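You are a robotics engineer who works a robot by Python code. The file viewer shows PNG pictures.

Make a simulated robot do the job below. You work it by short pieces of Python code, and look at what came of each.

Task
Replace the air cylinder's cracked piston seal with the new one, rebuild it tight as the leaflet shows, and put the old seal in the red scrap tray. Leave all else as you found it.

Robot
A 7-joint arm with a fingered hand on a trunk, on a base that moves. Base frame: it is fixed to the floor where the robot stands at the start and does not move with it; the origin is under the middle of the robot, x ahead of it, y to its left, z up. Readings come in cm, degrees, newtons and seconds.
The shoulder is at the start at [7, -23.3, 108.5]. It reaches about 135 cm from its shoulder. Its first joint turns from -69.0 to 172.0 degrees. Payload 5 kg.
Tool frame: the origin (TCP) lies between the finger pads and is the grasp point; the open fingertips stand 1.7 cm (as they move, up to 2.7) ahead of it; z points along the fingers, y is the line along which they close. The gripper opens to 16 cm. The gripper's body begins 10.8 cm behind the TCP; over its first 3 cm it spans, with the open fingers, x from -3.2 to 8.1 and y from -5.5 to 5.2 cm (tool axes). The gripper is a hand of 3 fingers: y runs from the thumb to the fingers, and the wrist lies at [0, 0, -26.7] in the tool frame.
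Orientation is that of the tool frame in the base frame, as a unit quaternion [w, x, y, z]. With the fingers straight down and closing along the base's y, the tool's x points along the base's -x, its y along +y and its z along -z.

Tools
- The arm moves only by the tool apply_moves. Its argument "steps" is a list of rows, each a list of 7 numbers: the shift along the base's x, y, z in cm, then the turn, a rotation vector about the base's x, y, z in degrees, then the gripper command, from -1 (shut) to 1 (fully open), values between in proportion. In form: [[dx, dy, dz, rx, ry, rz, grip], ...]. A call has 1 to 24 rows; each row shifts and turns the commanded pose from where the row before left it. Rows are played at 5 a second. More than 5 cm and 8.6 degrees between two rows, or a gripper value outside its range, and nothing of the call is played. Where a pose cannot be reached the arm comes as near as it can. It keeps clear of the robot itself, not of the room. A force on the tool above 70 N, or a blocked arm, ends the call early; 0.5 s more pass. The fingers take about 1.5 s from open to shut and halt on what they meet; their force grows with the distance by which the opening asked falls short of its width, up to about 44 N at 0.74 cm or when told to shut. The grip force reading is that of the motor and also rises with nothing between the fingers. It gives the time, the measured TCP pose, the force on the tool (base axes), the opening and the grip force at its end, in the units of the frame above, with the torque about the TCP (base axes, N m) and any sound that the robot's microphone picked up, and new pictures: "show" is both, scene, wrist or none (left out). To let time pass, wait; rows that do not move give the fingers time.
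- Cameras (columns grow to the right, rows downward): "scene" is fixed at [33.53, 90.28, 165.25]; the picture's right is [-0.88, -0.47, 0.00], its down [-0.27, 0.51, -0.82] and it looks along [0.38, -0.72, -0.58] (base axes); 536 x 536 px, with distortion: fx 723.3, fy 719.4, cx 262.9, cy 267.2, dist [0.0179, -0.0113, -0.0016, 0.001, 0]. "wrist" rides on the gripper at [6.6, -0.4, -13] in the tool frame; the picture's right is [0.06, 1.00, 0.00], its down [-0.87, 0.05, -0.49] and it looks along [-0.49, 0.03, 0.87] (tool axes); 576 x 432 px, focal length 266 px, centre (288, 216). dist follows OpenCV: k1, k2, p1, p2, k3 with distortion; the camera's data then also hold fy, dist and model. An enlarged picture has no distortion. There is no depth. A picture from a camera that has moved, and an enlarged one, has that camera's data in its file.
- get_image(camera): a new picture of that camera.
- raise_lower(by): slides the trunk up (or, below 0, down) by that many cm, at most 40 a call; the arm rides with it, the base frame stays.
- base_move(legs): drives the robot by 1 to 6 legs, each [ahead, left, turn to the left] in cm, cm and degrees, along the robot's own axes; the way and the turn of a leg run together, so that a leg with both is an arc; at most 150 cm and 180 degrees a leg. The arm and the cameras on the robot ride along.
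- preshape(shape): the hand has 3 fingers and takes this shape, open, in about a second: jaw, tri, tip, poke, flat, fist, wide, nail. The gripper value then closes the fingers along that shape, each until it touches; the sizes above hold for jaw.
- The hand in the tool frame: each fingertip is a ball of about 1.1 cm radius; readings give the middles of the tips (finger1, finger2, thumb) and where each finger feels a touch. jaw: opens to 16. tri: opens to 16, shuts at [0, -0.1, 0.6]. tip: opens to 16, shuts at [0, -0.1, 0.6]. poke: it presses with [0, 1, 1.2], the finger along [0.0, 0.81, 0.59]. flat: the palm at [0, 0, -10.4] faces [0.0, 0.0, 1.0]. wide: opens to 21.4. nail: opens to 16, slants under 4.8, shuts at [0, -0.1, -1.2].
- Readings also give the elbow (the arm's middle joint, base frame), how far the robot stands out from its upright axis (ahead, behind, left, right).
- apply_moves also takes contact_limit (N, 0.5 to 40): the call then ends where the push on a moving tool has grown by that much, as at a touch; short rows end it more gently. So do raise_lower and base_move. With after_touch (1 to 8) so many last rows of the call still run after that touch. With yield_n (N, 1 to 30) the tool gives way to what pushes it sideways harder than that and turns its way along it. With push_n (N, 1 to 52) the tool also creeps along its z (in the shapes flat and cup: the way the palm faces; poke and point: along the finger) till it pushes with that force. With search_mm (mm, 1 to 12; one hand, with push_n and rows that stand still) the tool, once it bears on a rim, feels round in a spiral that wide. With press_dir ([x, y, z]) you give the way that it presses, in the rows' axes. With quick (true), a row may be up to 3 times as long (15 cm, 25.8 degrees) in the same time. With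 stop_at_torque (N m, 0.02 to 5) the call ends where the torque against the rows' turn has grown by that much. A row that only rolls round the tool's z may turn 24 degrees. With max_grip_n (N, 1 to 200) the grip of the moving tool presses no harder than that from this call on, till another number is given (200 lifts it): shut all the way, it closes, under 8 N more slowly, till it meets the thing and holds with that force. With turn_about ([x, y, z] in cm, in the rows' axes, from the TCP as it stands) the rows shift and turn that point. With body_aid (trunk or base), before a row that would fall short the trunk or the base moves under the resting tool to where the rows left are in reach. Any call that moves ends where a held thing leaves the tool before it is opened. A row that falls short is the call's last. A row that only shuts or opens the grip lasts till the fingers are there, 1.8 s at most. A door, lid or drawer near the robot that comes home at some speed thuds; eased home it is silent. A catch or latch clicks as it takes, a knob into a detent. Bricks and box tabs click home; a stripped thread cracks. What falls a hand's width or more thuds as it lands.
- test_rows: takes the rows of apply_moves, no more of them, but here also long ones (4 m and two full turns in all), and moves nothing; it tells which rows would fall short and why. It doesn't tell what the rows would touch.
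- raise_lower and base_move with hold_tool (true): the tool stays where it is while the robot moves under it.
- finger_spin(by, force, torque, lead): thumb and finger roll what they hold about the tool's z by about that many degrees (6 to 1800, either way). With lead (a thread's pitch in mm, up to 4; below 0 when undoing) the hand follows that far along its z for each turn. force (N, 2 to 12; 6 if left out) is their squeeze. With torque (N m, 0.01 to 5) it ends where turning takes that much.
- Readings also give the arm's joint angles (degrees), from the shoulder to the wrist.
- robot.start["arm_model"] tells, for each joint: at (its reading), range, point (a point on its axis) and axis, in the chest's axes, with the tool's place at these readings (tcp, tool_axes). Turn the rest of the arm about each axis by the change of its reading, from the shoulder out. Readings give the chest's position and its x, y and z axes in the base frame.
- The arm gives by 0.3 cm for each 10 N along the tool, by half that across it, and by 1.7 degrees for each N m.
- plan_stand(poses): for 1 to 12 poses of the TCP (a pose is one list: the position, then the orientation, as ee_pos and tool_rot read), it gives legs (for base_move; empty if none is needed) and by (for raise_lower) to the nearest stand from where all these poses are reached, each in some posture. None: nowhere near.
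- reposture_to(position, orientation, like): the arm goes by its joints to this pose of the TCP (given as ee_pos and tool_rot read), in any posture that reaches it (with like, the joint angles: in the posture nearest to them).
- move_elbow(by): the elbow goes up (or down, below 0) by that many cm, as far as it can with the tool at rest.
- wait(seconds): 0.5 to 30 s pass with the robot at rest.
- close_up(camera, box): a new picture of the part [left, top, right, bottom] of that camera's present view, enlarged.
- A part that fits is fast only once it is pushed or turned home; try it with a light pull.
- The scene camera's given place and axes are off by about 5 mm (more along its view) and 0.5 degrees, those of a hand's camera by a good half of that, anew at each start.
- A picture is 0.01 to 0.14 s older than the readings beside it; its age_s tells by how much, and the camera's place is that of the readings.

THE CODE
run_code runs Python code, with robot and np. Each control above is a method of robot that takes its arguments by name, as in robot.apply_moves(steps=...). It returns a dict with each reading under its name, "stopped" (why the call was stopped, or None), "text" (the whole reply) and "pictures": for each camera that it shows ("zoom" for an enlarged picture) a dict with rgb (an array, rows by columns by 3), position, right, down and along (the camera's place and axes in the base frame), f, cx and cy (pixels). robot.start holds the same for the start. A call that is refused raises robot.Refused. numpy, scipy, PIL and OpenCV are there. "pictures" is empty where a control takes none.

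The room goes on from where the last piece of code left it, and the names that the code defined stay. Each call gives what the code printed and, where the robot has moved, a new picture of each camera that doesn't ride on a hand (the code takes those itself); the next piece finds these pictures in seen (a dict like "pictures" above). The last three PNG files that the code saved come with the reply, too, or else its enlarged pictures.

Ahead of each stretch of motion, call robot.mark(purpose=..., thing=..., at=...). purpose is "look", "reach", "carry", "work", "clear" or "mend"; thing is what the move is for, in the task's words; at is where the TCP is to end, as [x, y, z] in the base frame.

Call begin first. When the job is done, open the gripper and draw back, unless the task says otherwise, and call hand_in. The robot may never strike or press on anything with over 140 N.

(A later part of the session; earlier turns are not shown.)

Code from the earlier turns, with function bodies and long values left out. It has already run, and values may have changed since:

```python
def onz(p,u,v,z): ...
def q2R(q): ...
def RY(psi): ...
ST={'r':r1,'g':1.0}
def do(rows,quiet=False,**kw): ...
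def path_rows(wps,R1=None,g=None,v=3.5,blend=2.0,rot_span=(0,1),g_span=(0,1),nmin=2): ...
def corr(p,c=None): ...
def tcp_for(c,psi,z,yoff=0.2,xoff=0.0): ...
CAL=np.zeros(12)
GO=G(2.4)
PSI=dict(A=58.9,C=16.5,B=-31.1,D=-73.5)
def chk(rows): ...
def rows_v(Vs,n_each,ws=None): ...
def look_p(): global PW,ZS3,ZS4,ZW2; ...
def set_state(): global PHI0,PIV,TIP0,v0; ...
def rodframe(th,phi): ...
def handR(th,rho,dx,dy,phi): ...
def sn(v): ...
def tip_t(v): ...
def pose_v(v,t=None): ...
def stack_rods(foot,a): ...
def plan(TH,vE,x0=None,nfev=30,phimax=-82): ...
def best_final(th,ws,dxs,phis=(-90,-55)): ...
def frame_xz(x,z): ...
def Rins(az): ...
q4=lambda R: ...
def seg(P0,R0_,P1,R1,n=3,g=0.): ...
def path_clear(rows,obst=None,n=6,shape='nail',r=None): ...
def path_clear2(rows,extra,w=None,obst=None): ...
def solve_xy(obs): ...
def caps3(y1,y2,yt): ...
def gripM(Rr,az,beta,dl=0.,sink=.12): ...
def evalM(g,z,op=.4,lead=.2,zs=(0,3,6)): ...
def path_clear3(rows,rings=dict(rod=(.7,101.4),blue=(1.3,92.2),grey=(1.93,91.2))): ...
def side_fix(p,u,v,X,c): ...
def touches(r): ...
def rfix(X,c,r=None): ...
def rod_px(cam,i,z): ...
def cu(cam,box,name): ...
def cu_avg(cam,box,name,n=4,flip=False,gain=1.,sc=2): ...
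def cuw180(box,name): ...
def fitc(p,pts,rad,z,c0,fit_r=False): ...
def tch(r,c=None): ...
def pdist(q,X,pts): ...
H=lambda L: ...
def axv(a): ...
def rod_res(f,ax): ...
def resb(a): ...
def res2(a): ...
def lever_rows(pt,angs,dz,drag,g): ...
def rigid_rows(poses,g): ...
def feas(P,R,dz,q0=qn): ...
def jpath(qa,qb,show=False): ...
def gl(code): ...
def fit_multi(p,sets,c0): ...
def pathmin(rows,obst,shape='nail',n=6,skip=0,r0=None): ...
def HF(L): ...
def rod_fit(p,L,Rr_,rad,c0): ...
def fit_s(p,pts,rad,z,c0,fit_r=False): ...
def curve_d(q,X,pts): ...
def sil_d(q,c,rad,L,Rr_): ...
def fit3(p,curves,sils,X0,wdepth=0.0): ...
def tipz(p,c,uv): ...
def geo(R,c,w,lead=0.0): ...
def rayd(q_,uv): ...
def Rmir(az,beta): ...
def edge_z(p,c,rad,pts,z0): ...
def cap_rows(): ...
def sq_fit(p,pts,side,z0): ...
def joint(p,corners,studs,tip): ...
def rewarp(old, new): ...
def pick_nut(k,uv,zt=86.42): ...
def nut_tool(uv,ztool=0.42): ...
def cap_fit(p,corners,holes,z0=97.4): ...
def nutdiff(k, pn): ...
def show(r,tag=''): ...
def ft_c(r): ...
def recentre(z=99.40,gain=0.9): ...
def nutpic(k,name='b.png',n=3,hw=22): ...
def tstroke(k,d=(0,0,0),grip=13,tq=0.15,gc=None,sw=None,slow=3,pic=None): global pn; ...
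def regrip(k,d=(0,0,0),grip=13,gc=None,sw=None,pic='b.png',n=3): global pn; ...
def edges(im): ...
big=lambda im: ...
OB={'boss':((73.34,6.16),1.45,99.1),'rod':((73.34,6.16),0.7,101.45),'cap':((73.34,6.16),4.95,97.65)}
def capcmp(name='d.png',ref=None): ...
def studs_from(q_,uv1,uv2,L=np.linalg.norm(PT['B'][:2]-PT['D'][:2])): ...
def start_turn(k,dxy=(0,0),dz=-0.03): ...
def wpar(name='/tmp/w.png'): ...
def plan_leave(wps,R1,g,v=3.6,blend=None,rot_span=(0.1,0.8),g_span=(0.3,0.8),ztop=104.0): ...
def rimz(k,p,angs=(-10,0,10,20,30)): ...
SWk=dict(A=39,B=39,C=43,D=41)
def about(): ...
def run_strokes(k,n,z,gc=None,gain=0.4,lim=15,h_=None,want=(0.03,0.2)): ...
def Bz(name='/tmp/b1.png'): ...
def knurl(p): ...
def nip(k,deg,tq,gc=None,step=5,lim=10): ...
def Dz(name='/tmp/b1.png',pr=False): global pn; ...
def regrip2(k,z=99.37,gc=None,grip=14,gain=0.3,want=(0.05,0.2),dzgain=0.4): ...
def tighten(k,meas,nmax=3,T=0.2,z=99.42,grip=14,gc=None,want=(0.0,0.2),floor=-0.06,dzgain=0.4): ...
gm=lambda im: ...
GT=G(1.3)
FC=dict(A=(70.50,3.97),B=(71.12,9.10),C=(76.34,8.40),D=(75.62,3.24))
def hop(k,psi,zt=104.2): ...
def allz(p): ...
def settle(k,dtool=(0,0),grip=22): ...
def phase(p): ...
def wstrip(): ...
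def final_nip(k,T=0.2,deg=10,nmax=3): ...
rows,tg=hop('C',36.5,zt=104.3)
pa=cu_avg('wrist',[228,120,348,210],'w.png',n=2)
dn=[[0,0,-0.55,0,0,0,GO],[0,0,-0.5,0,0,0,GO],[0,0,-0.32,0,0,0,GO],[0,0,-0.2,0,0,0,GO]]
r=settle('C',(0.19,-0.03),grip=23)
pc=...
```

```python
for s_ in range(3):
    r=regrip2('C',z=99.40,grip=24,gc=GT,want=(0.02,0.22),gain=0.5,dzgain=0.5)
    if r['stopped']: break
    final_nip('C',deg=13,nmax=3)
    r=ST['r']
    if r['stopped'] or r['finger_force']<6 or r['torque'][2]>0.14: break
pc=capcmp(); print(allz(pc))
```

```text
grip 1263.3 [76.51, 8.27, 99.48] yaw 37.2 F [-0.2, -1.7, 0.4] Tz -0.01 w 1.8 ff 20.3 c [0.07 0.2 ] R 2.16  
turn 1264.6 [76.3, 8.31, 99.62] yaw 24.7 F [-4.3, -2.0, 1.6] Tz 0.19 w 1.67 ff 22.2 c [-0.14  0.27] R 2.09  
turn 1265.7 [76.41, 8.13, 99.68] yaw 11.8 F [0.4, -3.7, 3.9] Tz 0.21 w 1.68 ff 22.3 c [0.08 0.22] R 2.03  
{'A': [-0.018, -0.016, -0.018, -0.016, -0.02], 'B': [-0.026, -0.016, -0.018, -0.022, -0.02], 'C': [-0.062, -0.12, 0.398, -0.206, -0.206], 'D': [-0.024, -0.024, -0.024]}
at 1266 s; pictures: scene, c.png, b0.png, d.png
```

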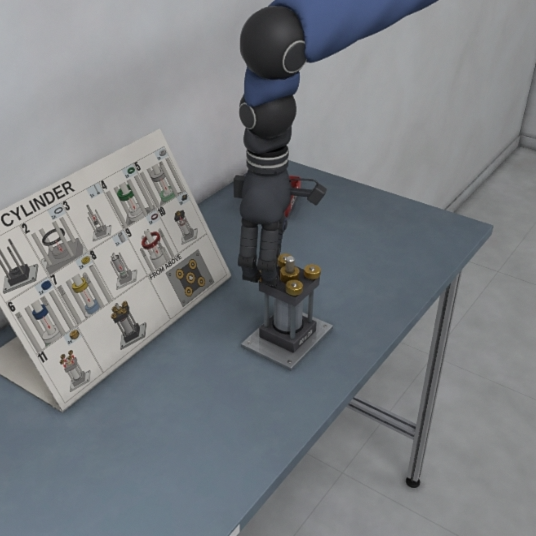

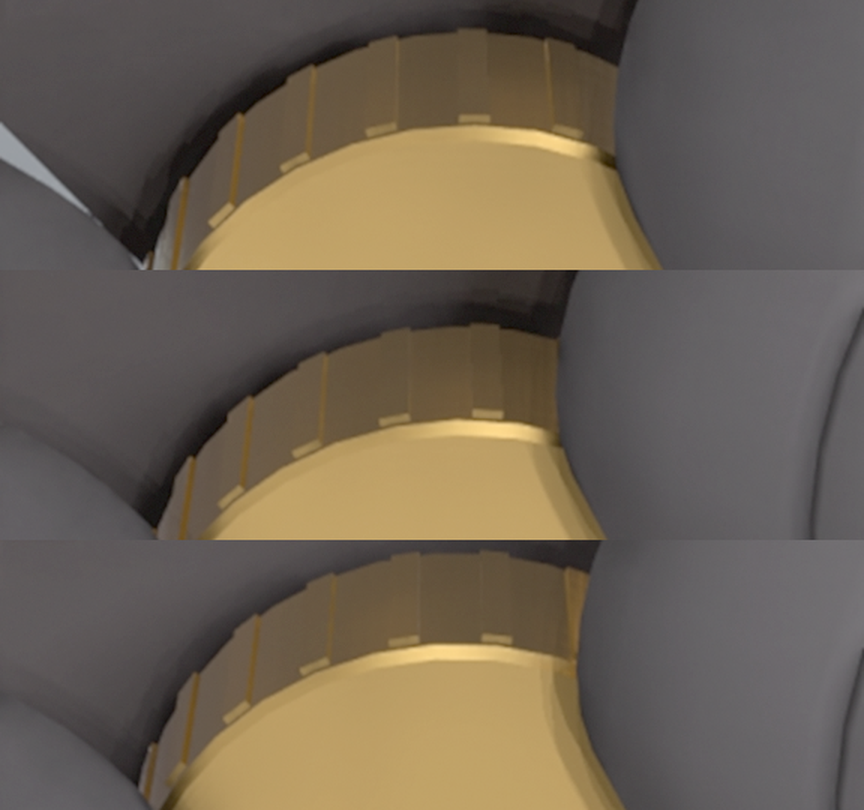

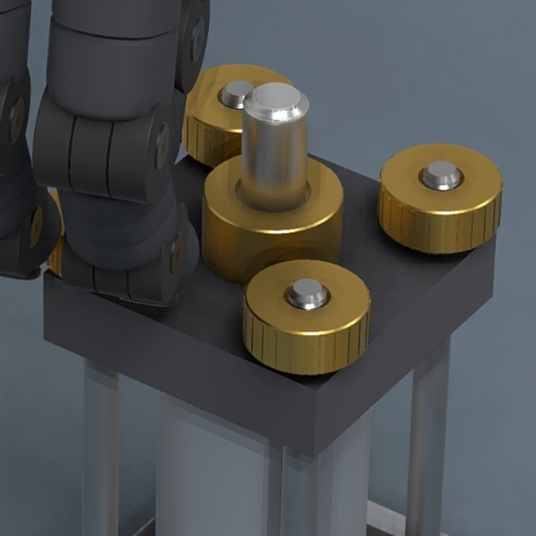

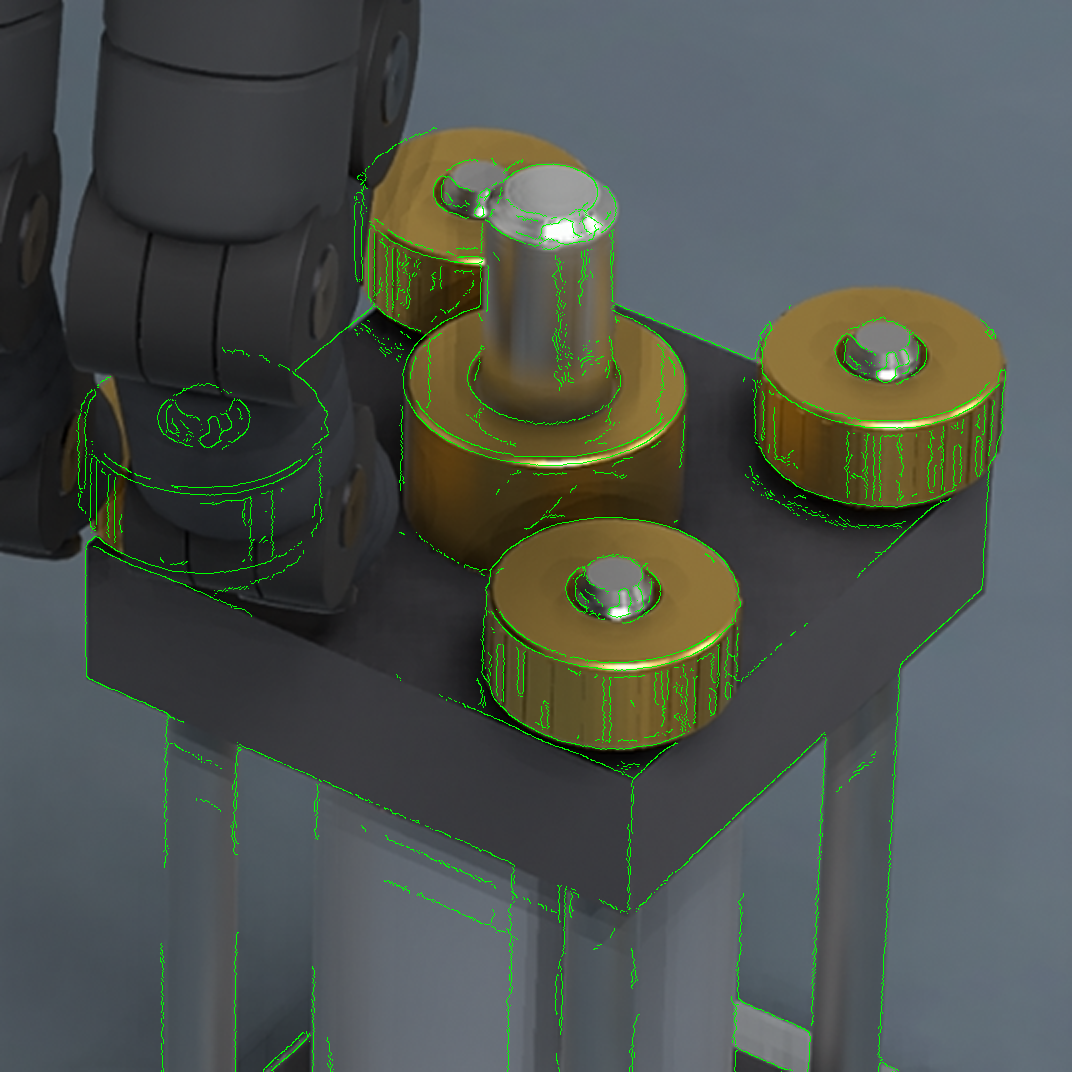

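```python
rows,tg=hop('A',74,zt=104.4)
print(len(rows),chk(rows+dn)); print(pathmin(rows,OB,shape='tip',skip=3)); print(pathmin(rows+dn,OB,shape='tip',skip=len(rows)))
robot.mark(purpose="clear",thing="nut",at=[76.4,8.1,101.4])
r=do(rows[:2],quiet=True)
robot.mark(purpose="reach",thing="nut",at=[round(tg[0],1),round(tg[1],1),99.4])
r=do(rows[2:],quiet=True); show(r)
pa=cu_avg('wrist',[228,120,348,210],'w.png',n=2); pa['r']=ST['r']
pc=capcmp(); print(allz(pc))
```

```text
17 True
nutD=0.77@16(tn) nutA=0.80@16(f1n) boss=0.93@16(td) rod=1.08@15(td) nutC=1.35@3(f1n) A=1.38@16(f1d)
nutD=0.02@20(td) nutA=0.11@20(f1d) cap=0.14@20(f2n) boss=0.33@20(td) D=0.75@20(td) studD=0.76@20(td)
 1271.5 [70.77, 4.01, 100.66] yaw 73.5 F [0.4, 0.9, 1.0] Tz -0.01 w 2.52 ff 0.0 c [0.01 0.17] R 2.54  
{'A': [0.398, 0.042, 0.476, 0.038, 0.104], 'B': [-0.028, -0.018, -0.02, -0.022, -0.024], 'C': [-0.018, -0.016, -0.02, -0.014, -0.018], 'D': [-0.024, -0.024, -0.024]}
at 1272 s; pictures: scene, w.png, b0.png, d.png
```

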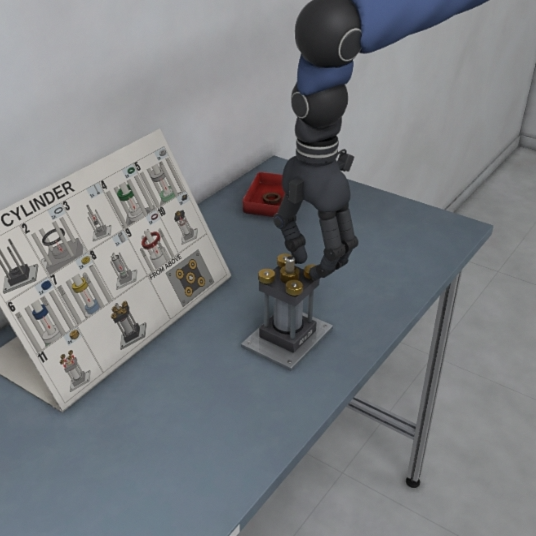

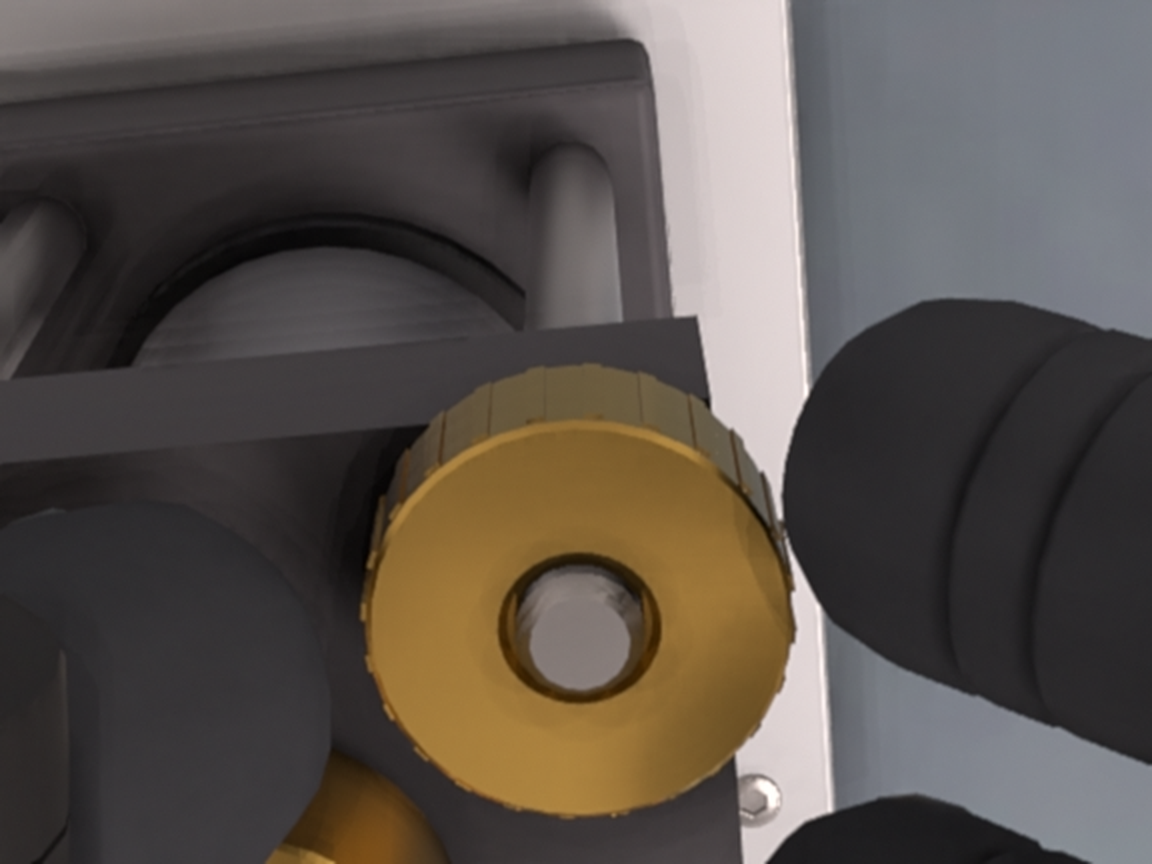

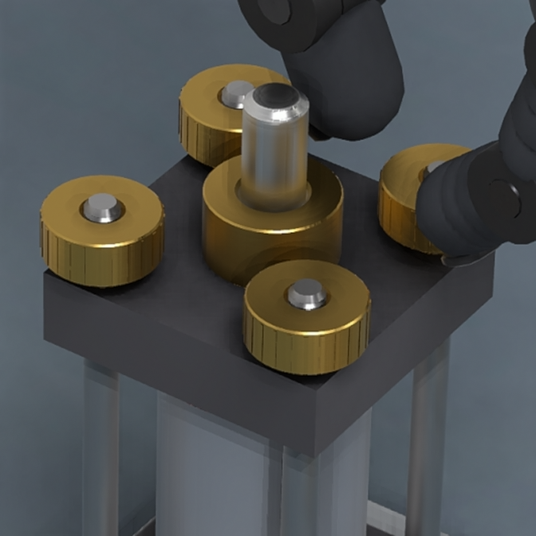

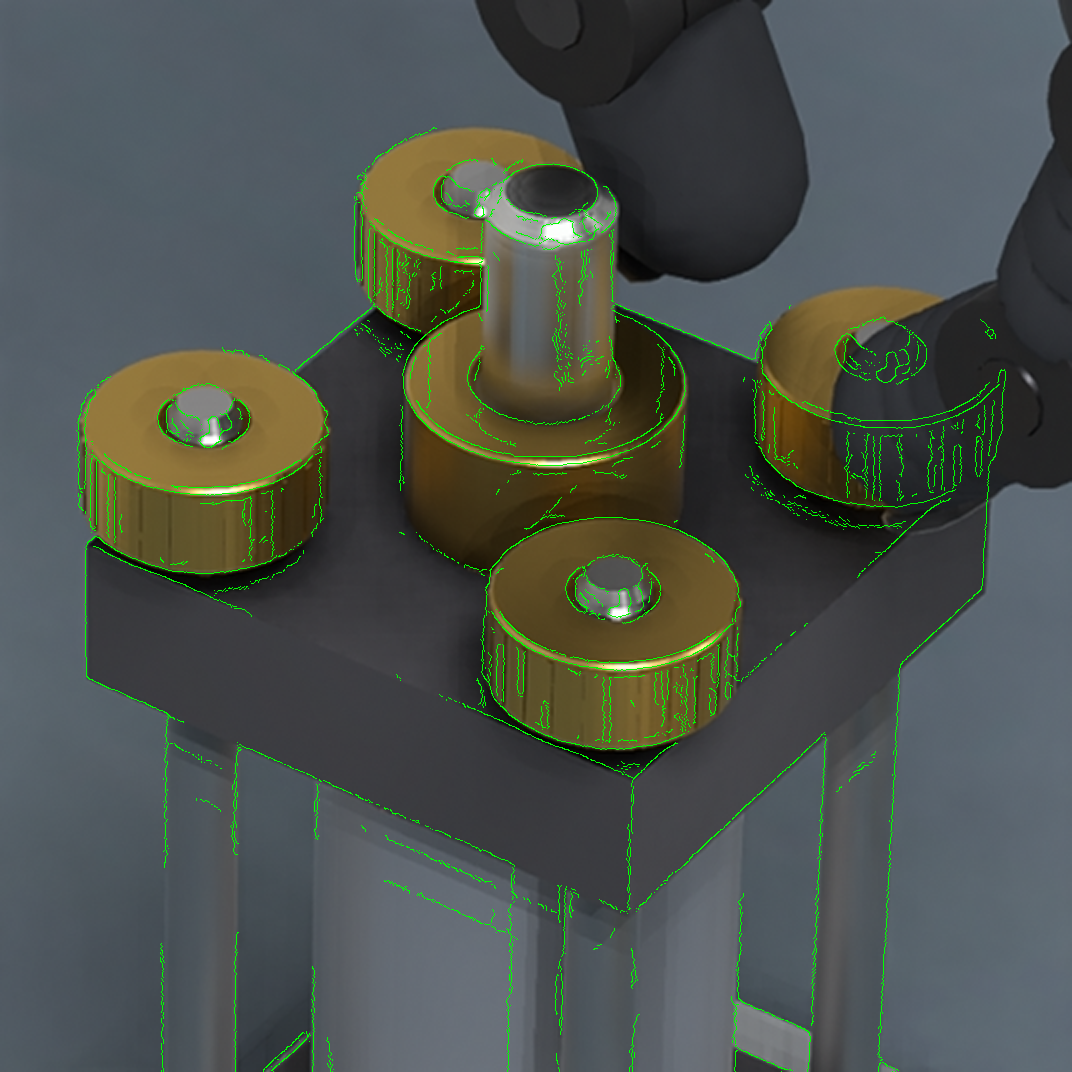

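```python
q_=corr(pa); R_=q2R(ST['r']['tool_rot'])
def in_tool(c,e1,e2,Dm=2.64):
    z0=q_['position'][2]-14; L=np.linalg.norm(onz(q_,*H([e1])[0],z0)-onz(q_,*H([e2])[0],z0)); z=q_['position'][2]-14*Dm/L
    X=onz(q_,*H([c])[0],z); return np.round(R_.inv().apply(X-q_['position'])+np.array([6.6,-0.4,-13])+CAL[:3],2)
print('A now',in_tool((580,627),(361,615),(796,630)))
print('B hover',in_tool((581,643),(367,635),(792,635)))
print('C hover',in_tool((583,607),(372,600),(795,612)))
```

```text
A now [0.06 0.19 1.55]
B hover [-0.18  0.22  1.87]
C hover [-0.    0.22  2.01]
at 1272 s; pictures: none, as the robot has not moved
```

```python
dn=[[0,0,-0.55,0,0,0,GO],[0,0,-0.3,0,0,0,GO],[0,0,-0.18,0,0,0,GO],[0,0,-0.1,0,0,0,GO]]
r=settle('A',(0.22,-0.03),grip=23)
if not r['stopped']:
    final_nip('A',deg=10,nmax=3)
    pc=capcmp(); print(allz(pc))
```

```text
down 1272.8 [70.75, 3.65, 99.54] yaw 73.5 F [0.1, 0.9, -0.8] Tz 0.01 w 2.52 ff 0.0 c [0.01 0.17] R 2.54  
grip 1273.9 [70.78, 3.63, 99.49] yaw 73.6 F [0.5, 0.2, -0.7] Tz 0.03 w 1.94 ff 16.5 c [-0.06  0.25] R 2.16  
turn 1275.7 [70.74, 3.6, 99.52] yaw 63.6 F [1.1, -1.8, -0.4] Tz 0.02 w 1.77 ff 22.7 c [-0.05  0.34] R 2.09  
turn 1277.3 [70.69, 3.76, 99.46] yaw 53.8 F [-0.2, -2.6, -0.4] Tz 0.03 w 1.73 ff 22.9 c [-0.12  0.28] R 2.03  
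turn 1278.4 [70.63, 3.6, 99.47] yaw 43.8 F [0.5, -2.5, 0.3] Tz 0.02 w 1.74 ff 23.1 c [-0.12  0.28] R 2.03  
{'A': [-0.196, 0.418, -0.222, 0.294, 0.218], 'B': [-0.038, -0.03, -0.032, -0.034, -0.036], 'C': [-0.016, -0.016, -0.018, -0.014, -0.018], 'D': [-0.04, -0.04, -0.04]}
at 1278 s; pictures: scene, c.png, b0.png, d.png
```

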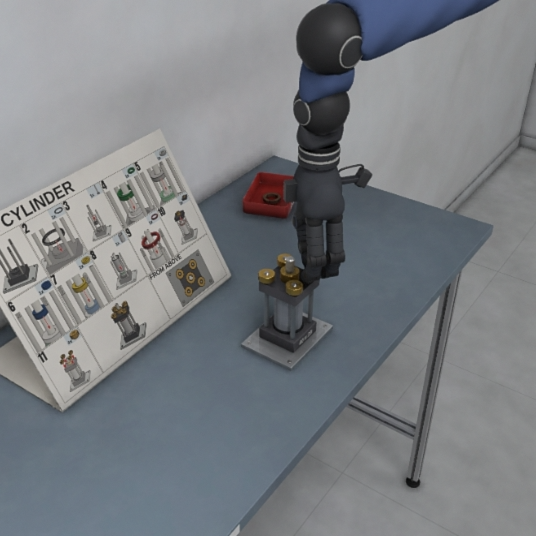

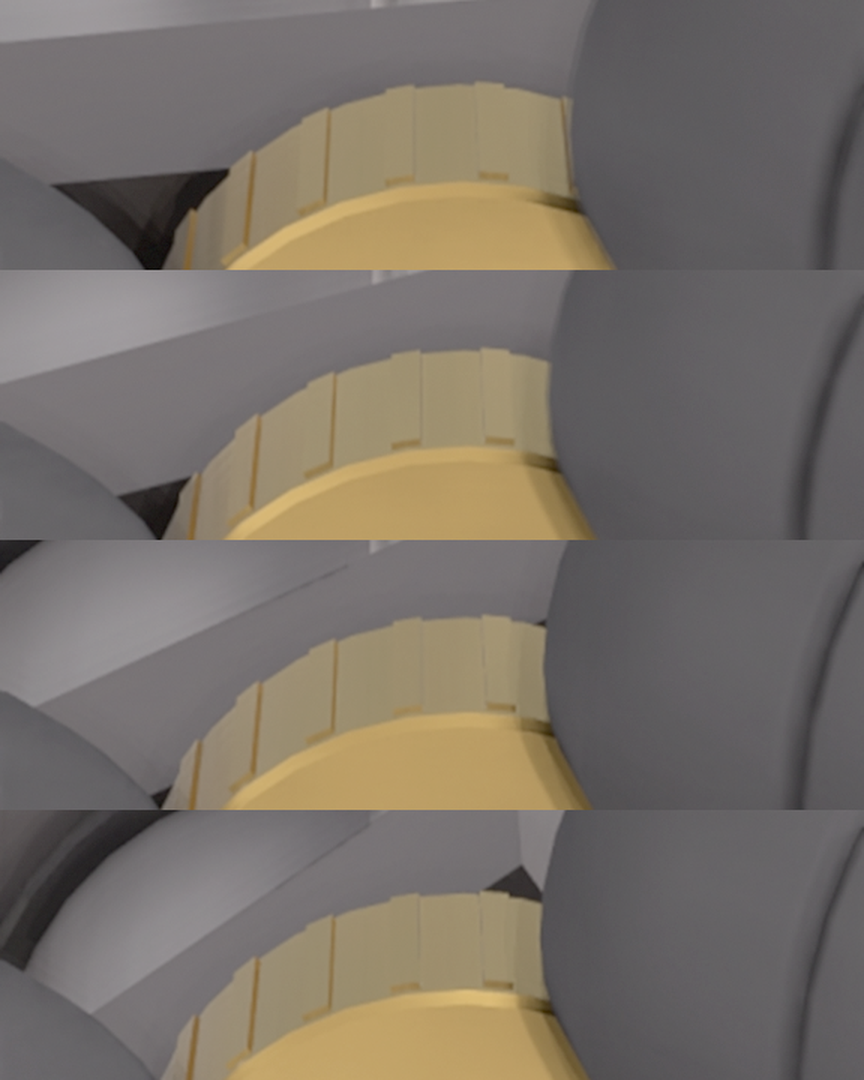

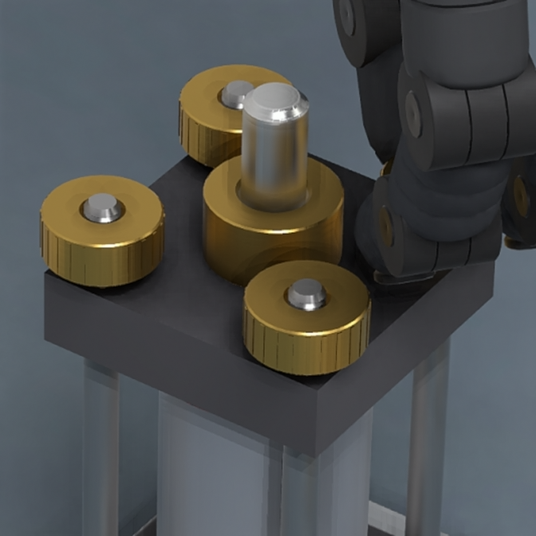

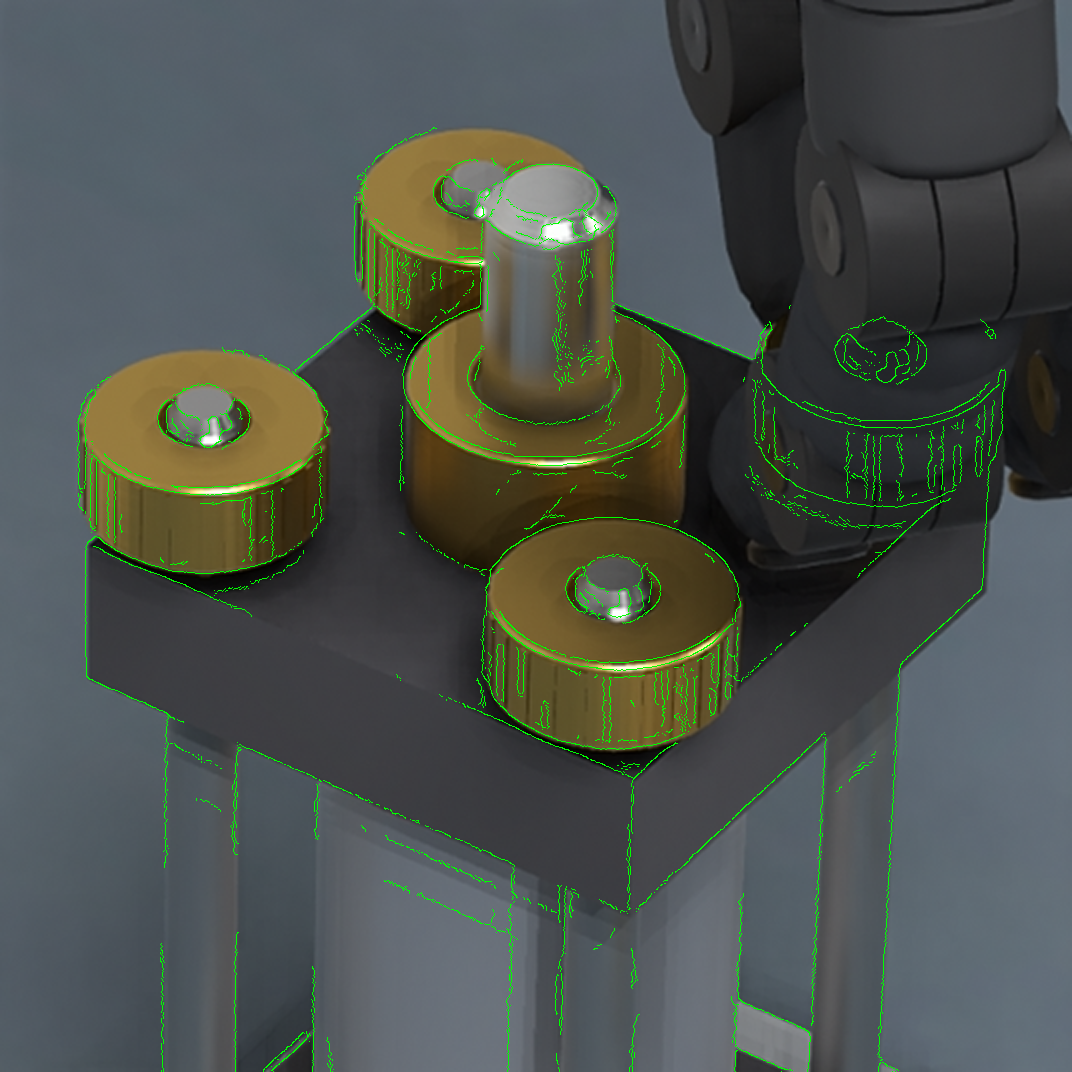

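```python
PCS=[(ST['r']['time'],pc)]
def med(p): return {k_:float(np.median(v)) for k_,v in allz(p).items()}
for s_ in range(2):
    r=regrip2('A',z=99.40,grip=24,gc=GT,want=(0.02,0.22),gain=0.5,dzgain=0.5)
    pc=capcmp('/tmp/d.png'); PCS.append((r['time'],pc)); o=nutdiff('A',pc); print('   ',med(pc),'A far edge',np.round(np.nanmean(o[1]-o[0]),3))
    if r['stopped']: break
    final_nip('A',deg=13,nmax=3)
    r=ST['r']
    pc=capcmp(); PCS.append((r['time'],pc)); print('   ',med(pc))
    if r['stopped'] or r['finger_force']<6 or r['torque'][2]>0.14: break
```

```text
grip 1279.9 [70.77, 3.98, 99.38] yaw 80.3 F [0.2, -2.1, 1.0] Tz 0.02 w 1.67 ff 15.2 c [0.   0.28] R 2.03  
    {'A': 0.16, 'B': -0.034, 'C': -0.018, 'D': -0.038} A far edge -0.018
turn 1281.2 [70.71, 3.87, 99.4] yaw 67.0 F [-0.7, -2.0, 1.7] Tz 0.06 w 1.6 ff 18.9 c [-0.03  0.27] R 2.02  
turn 1282.4 [70.66, 3.82, 99.4] yaw 54.1 F [2.4, -3.3, 2.0] Tz 0.05 w 1.63 ff 20.1 c [-0.03  0.27] R 2.02  
turn 1283.6 [70.64, 3.71, 99.41] yaw 41.2 F [-0.7, -3.6, 1.2] Tz 0.16 w 1.62 ff 18.9 c [-0.03  0.27] R 2.02  
    {'A': -0.222, 'B': -0.034, 'C': -0.016, 'D': -0.038}
at 1284 s; pictures: scene, c.png, b0.png, d.png
```

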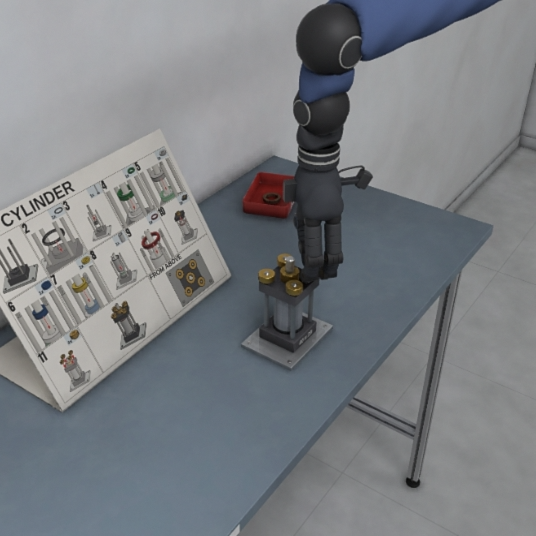

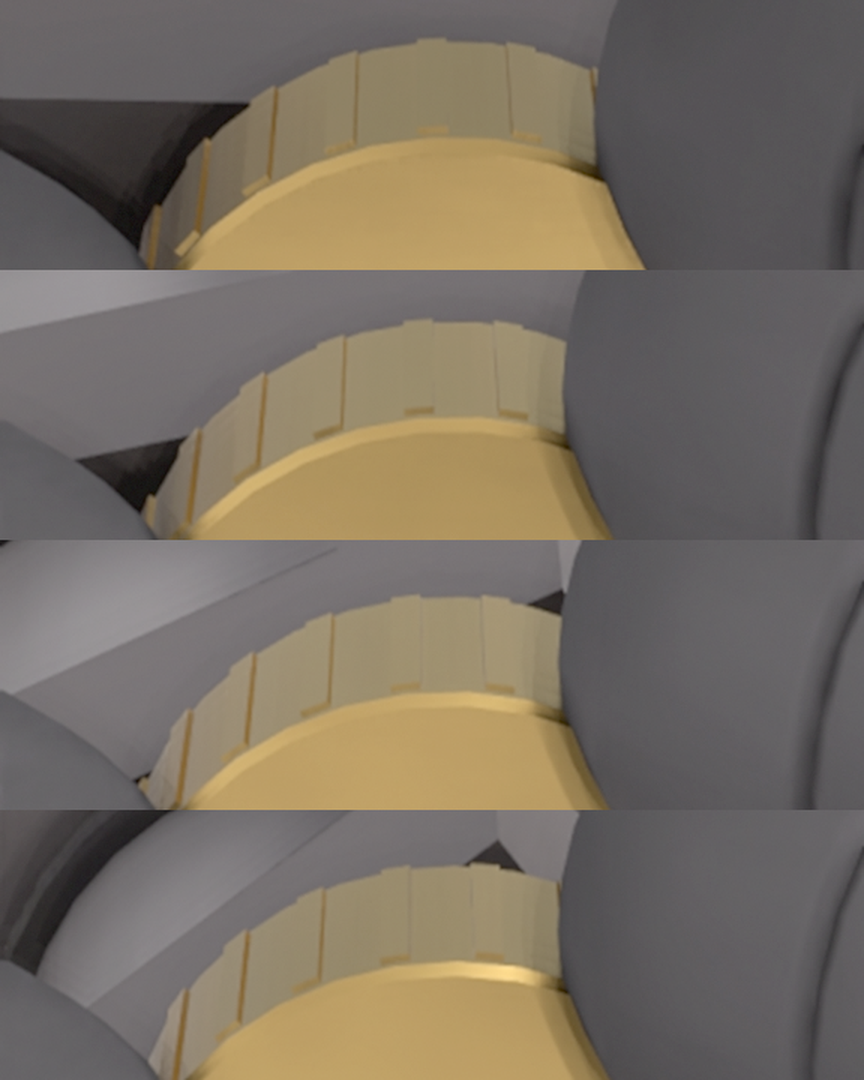

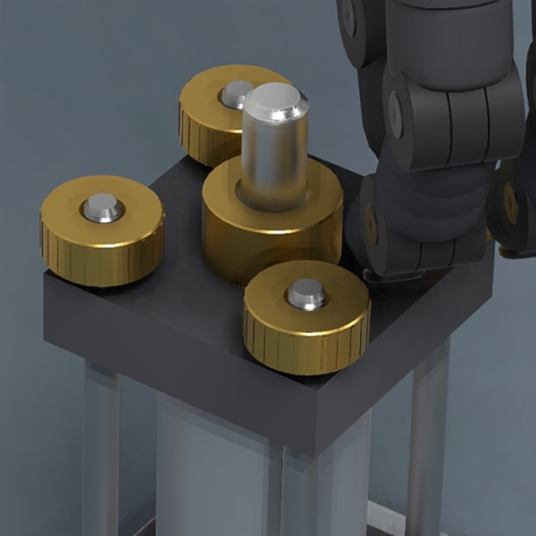

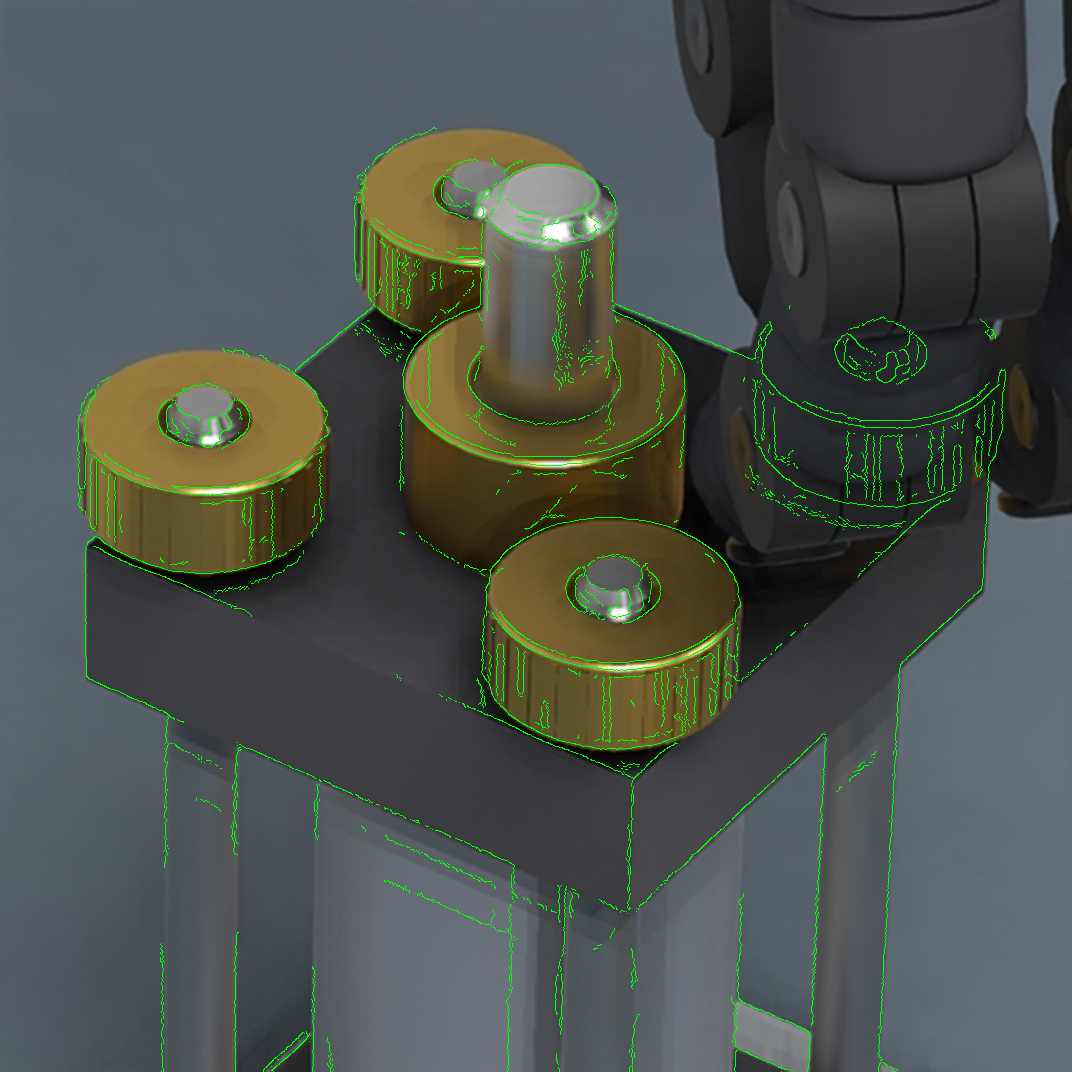

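```python
r=regrip2('A',z=99.40,grip=24,gc=GT,want=(0.02,0.22),gain=0.5,dzgain=0.5)
pc=capcmp('/tmp/d.png'); PCS.append((r['time'],pc)); o=nutdiff('A',pc); print('   ',med(pc),'A far edge',np.round(np.nanmean(o[1]-o[0]),3))
if not r['stopped']:
    final_nip('A',deg=10,nmax=4)
    r=ST['r']; pc=capcmp(); PCS.append((r['time'],pc)); print('   ',med(pc))
```

```text
grip 1285.1 [70.85, 3.9, 99.47] yaw 80.3 F [0.5, 2.2, -0.3] Tz -0.01 w 1.74 ff 16.2 c [-0.08  0.28] R 2.04  
    {'A': 0.202, 'B': -0.034, 'C': -0.018, 'D': -0.038} A far edge -0.03
turn 1286.1 [70.72, 3.61, 99.5] yaw 70.5 F [0.2, -3.9, -0.2] Tz 0.12 w 1.58 ff 17.9 c [-0.1   0.27] R 2.03  
turn 1287.1 [70.74, 3.75, 99.42] yaw 60.5 F [-0.8, -3.9, 0.7] Tz 0.17 w 1.59 ff 17.8 c [-0.1   0.27] R 2.03  
turn 1288.1 [70.69, 3.72, 99.4] yaw 50.4 F [-2.0, -7.4, 0.5] Tz 0.25 w 1.59 ff 17.7 c [-0.1   0.27] R 2.03  
    {'A': -0.008, 'B': -0.034, 'C': -0.016, 'D': -0.038}
at 1288 s; pictures: scene, c.png, b0.png, d.png
```

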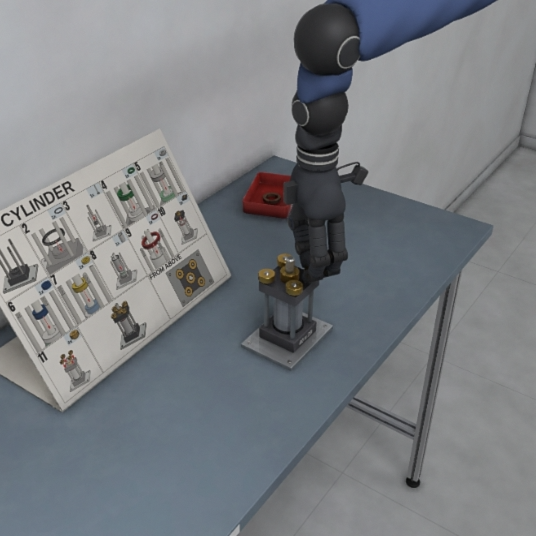

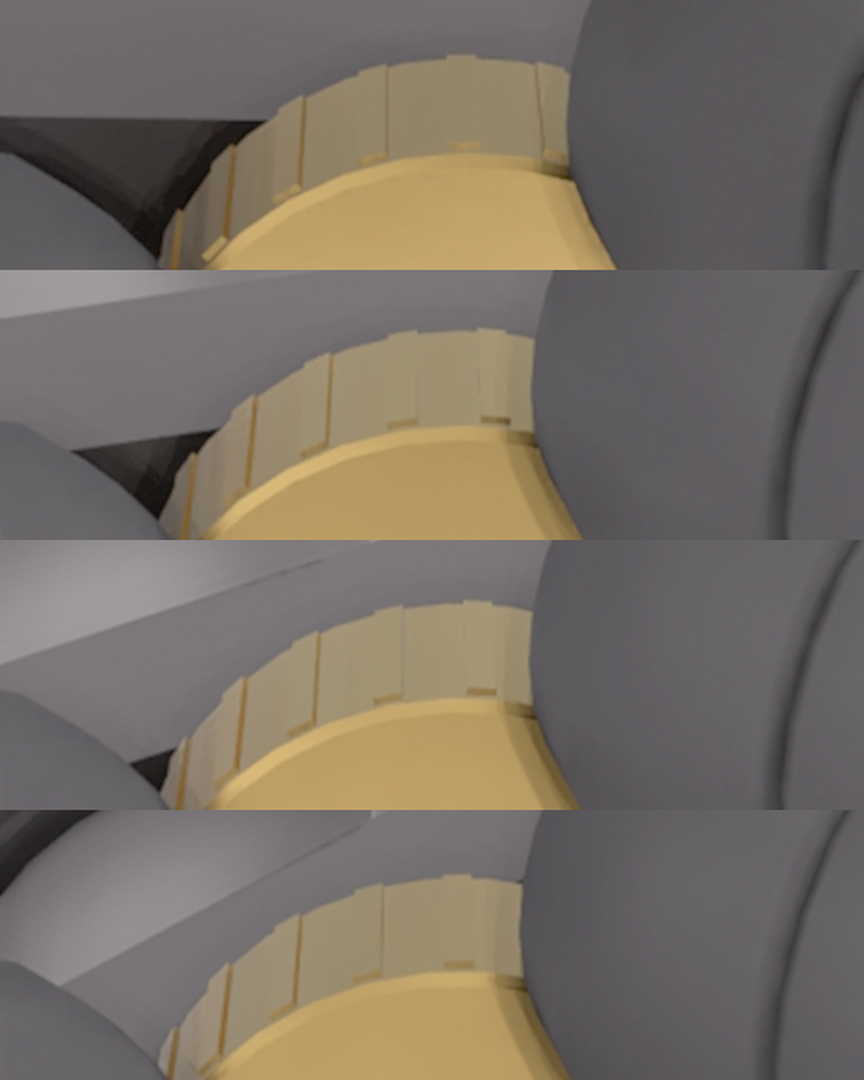

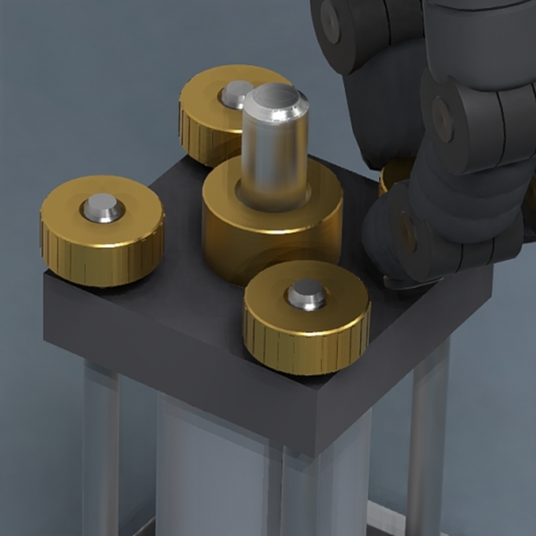

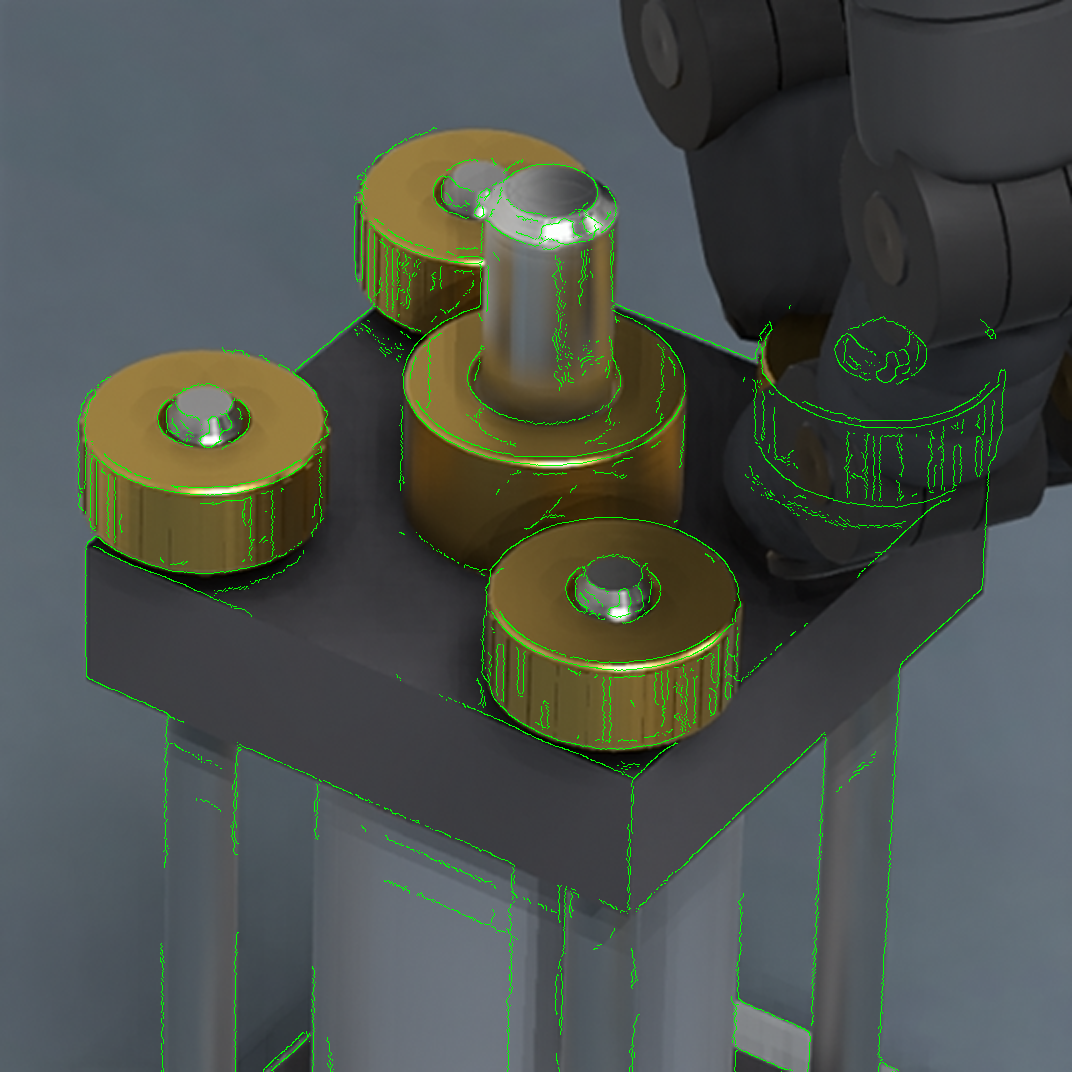

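```python
robot.mark(purpose="clear",thing="nut",at=[70.7,3.7,104.4])
r=do([[0,0,0,0,0,0,GO],[0,0,0.5,0,0,0,GO],[0,0,1.3,0,0,0,GO],[0,0,1.9,0,0,0,GO],[0,0,1.3,0,0,0,GO]],quiet=True); show(r)
pc=capcmp(); PCS.append((r['time'],pc)); print(allz(pc))
for k_ in 'ACD': o=nutdiff(k_,pc); print(k_,'far edge',np.round(o[1]-o[0],3))
```

```text
1291.0 [70.62, 3.93, 104.4] yaw 50.2 F [0.1, -0.2, -1.2] Tz 0.02 w 2.32 ff 0.1 c [-0.09  0.2 ] R 2.53  
{'A': [-0.018, -0.022, -0.022, -0.024, -0.026], 'B': [-0.026, -0.016, -0.02, -0.022, -0.024], 'C': [-0.016, -0.016, -0.018, -0.014, -0.018], 'D': [-0.024, -0.024, -0.022]}
A far edge [-0.012 -0.01  -0.016 -0.016 -0.01  -0.008 -0.01  -0.02  -0.022]
C far edge [-0.004  0.    -0.002 -0.016 -0.01  -0.016 -0.004 -0.004  0.   ]
D far edge [-0.012 -0.01  -0.016 -0.01  -0.004 -0.004 -0.01  -0.02  -0.02 ]
at 1291 s; pictures: scene, b0.png, d.png
```

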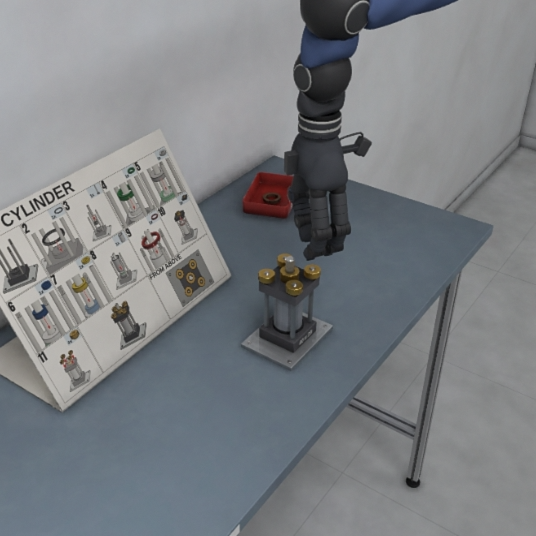

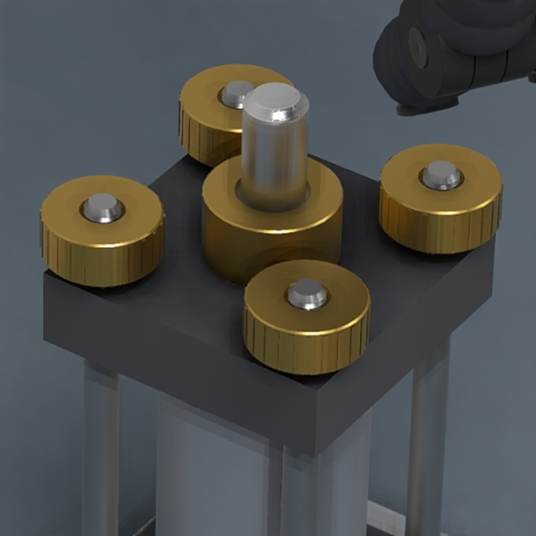

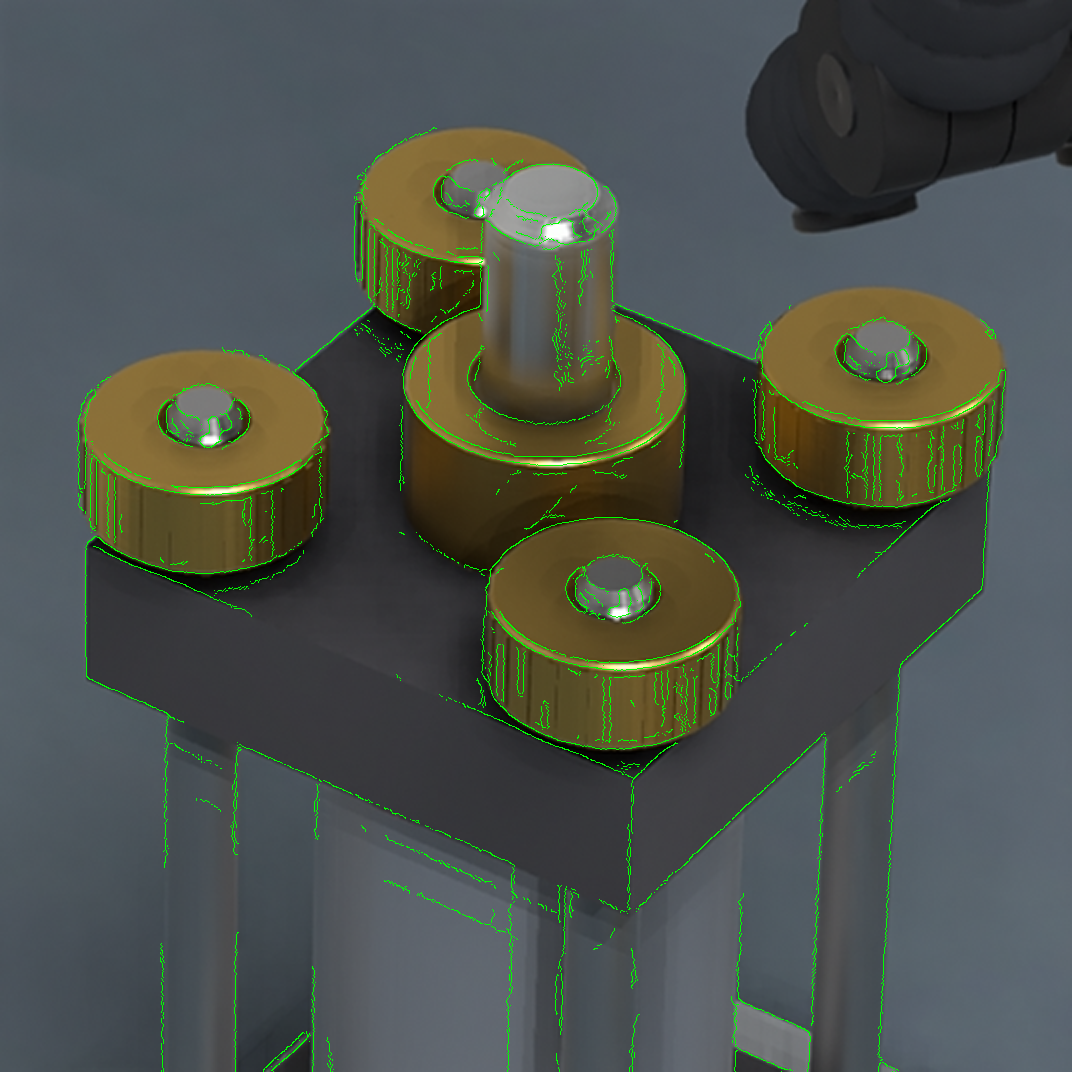

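```python
tg=tcp_for(FC['C'],36.5,100.9,yoff=0.22,xoff=0.03)+RY(36.5).apply([0.1,0,0])
rows=path_rows([[tg[0],tg[1],104.4],tg],R1=RY(36.5),v=2.6,blend=1.3)
print(chk(rows),pathmin(rows,OB,shape='tip'))
robot.mark(purpose="reach",thing="nut",at=[round(tg[0],1),round(tg[1],1),99.4])
r=do(rows,quiet=True); show(r)
pa=cu_avg('wrist',[228,120,348,210],'w.png',n=2); pa['r']=ST['r']
```

```text
True nutC=0.87@5(f2n) boss=1.08@5(f1d) nutB=1.12@5(f1d) rod=1.25@4(f1d) studC=1.45@5(f2d) C=1.46@5(f2d)
 1292.8 [76.47, 7.98, 101.13] yaw 36.6 F [0.2, 0.1, 0.3] Tz 0.01 w 2.39 ff 0.0 c [-0.09  0.2 ] R 2.53
at 1293 s; pictures: scene, w.png
```

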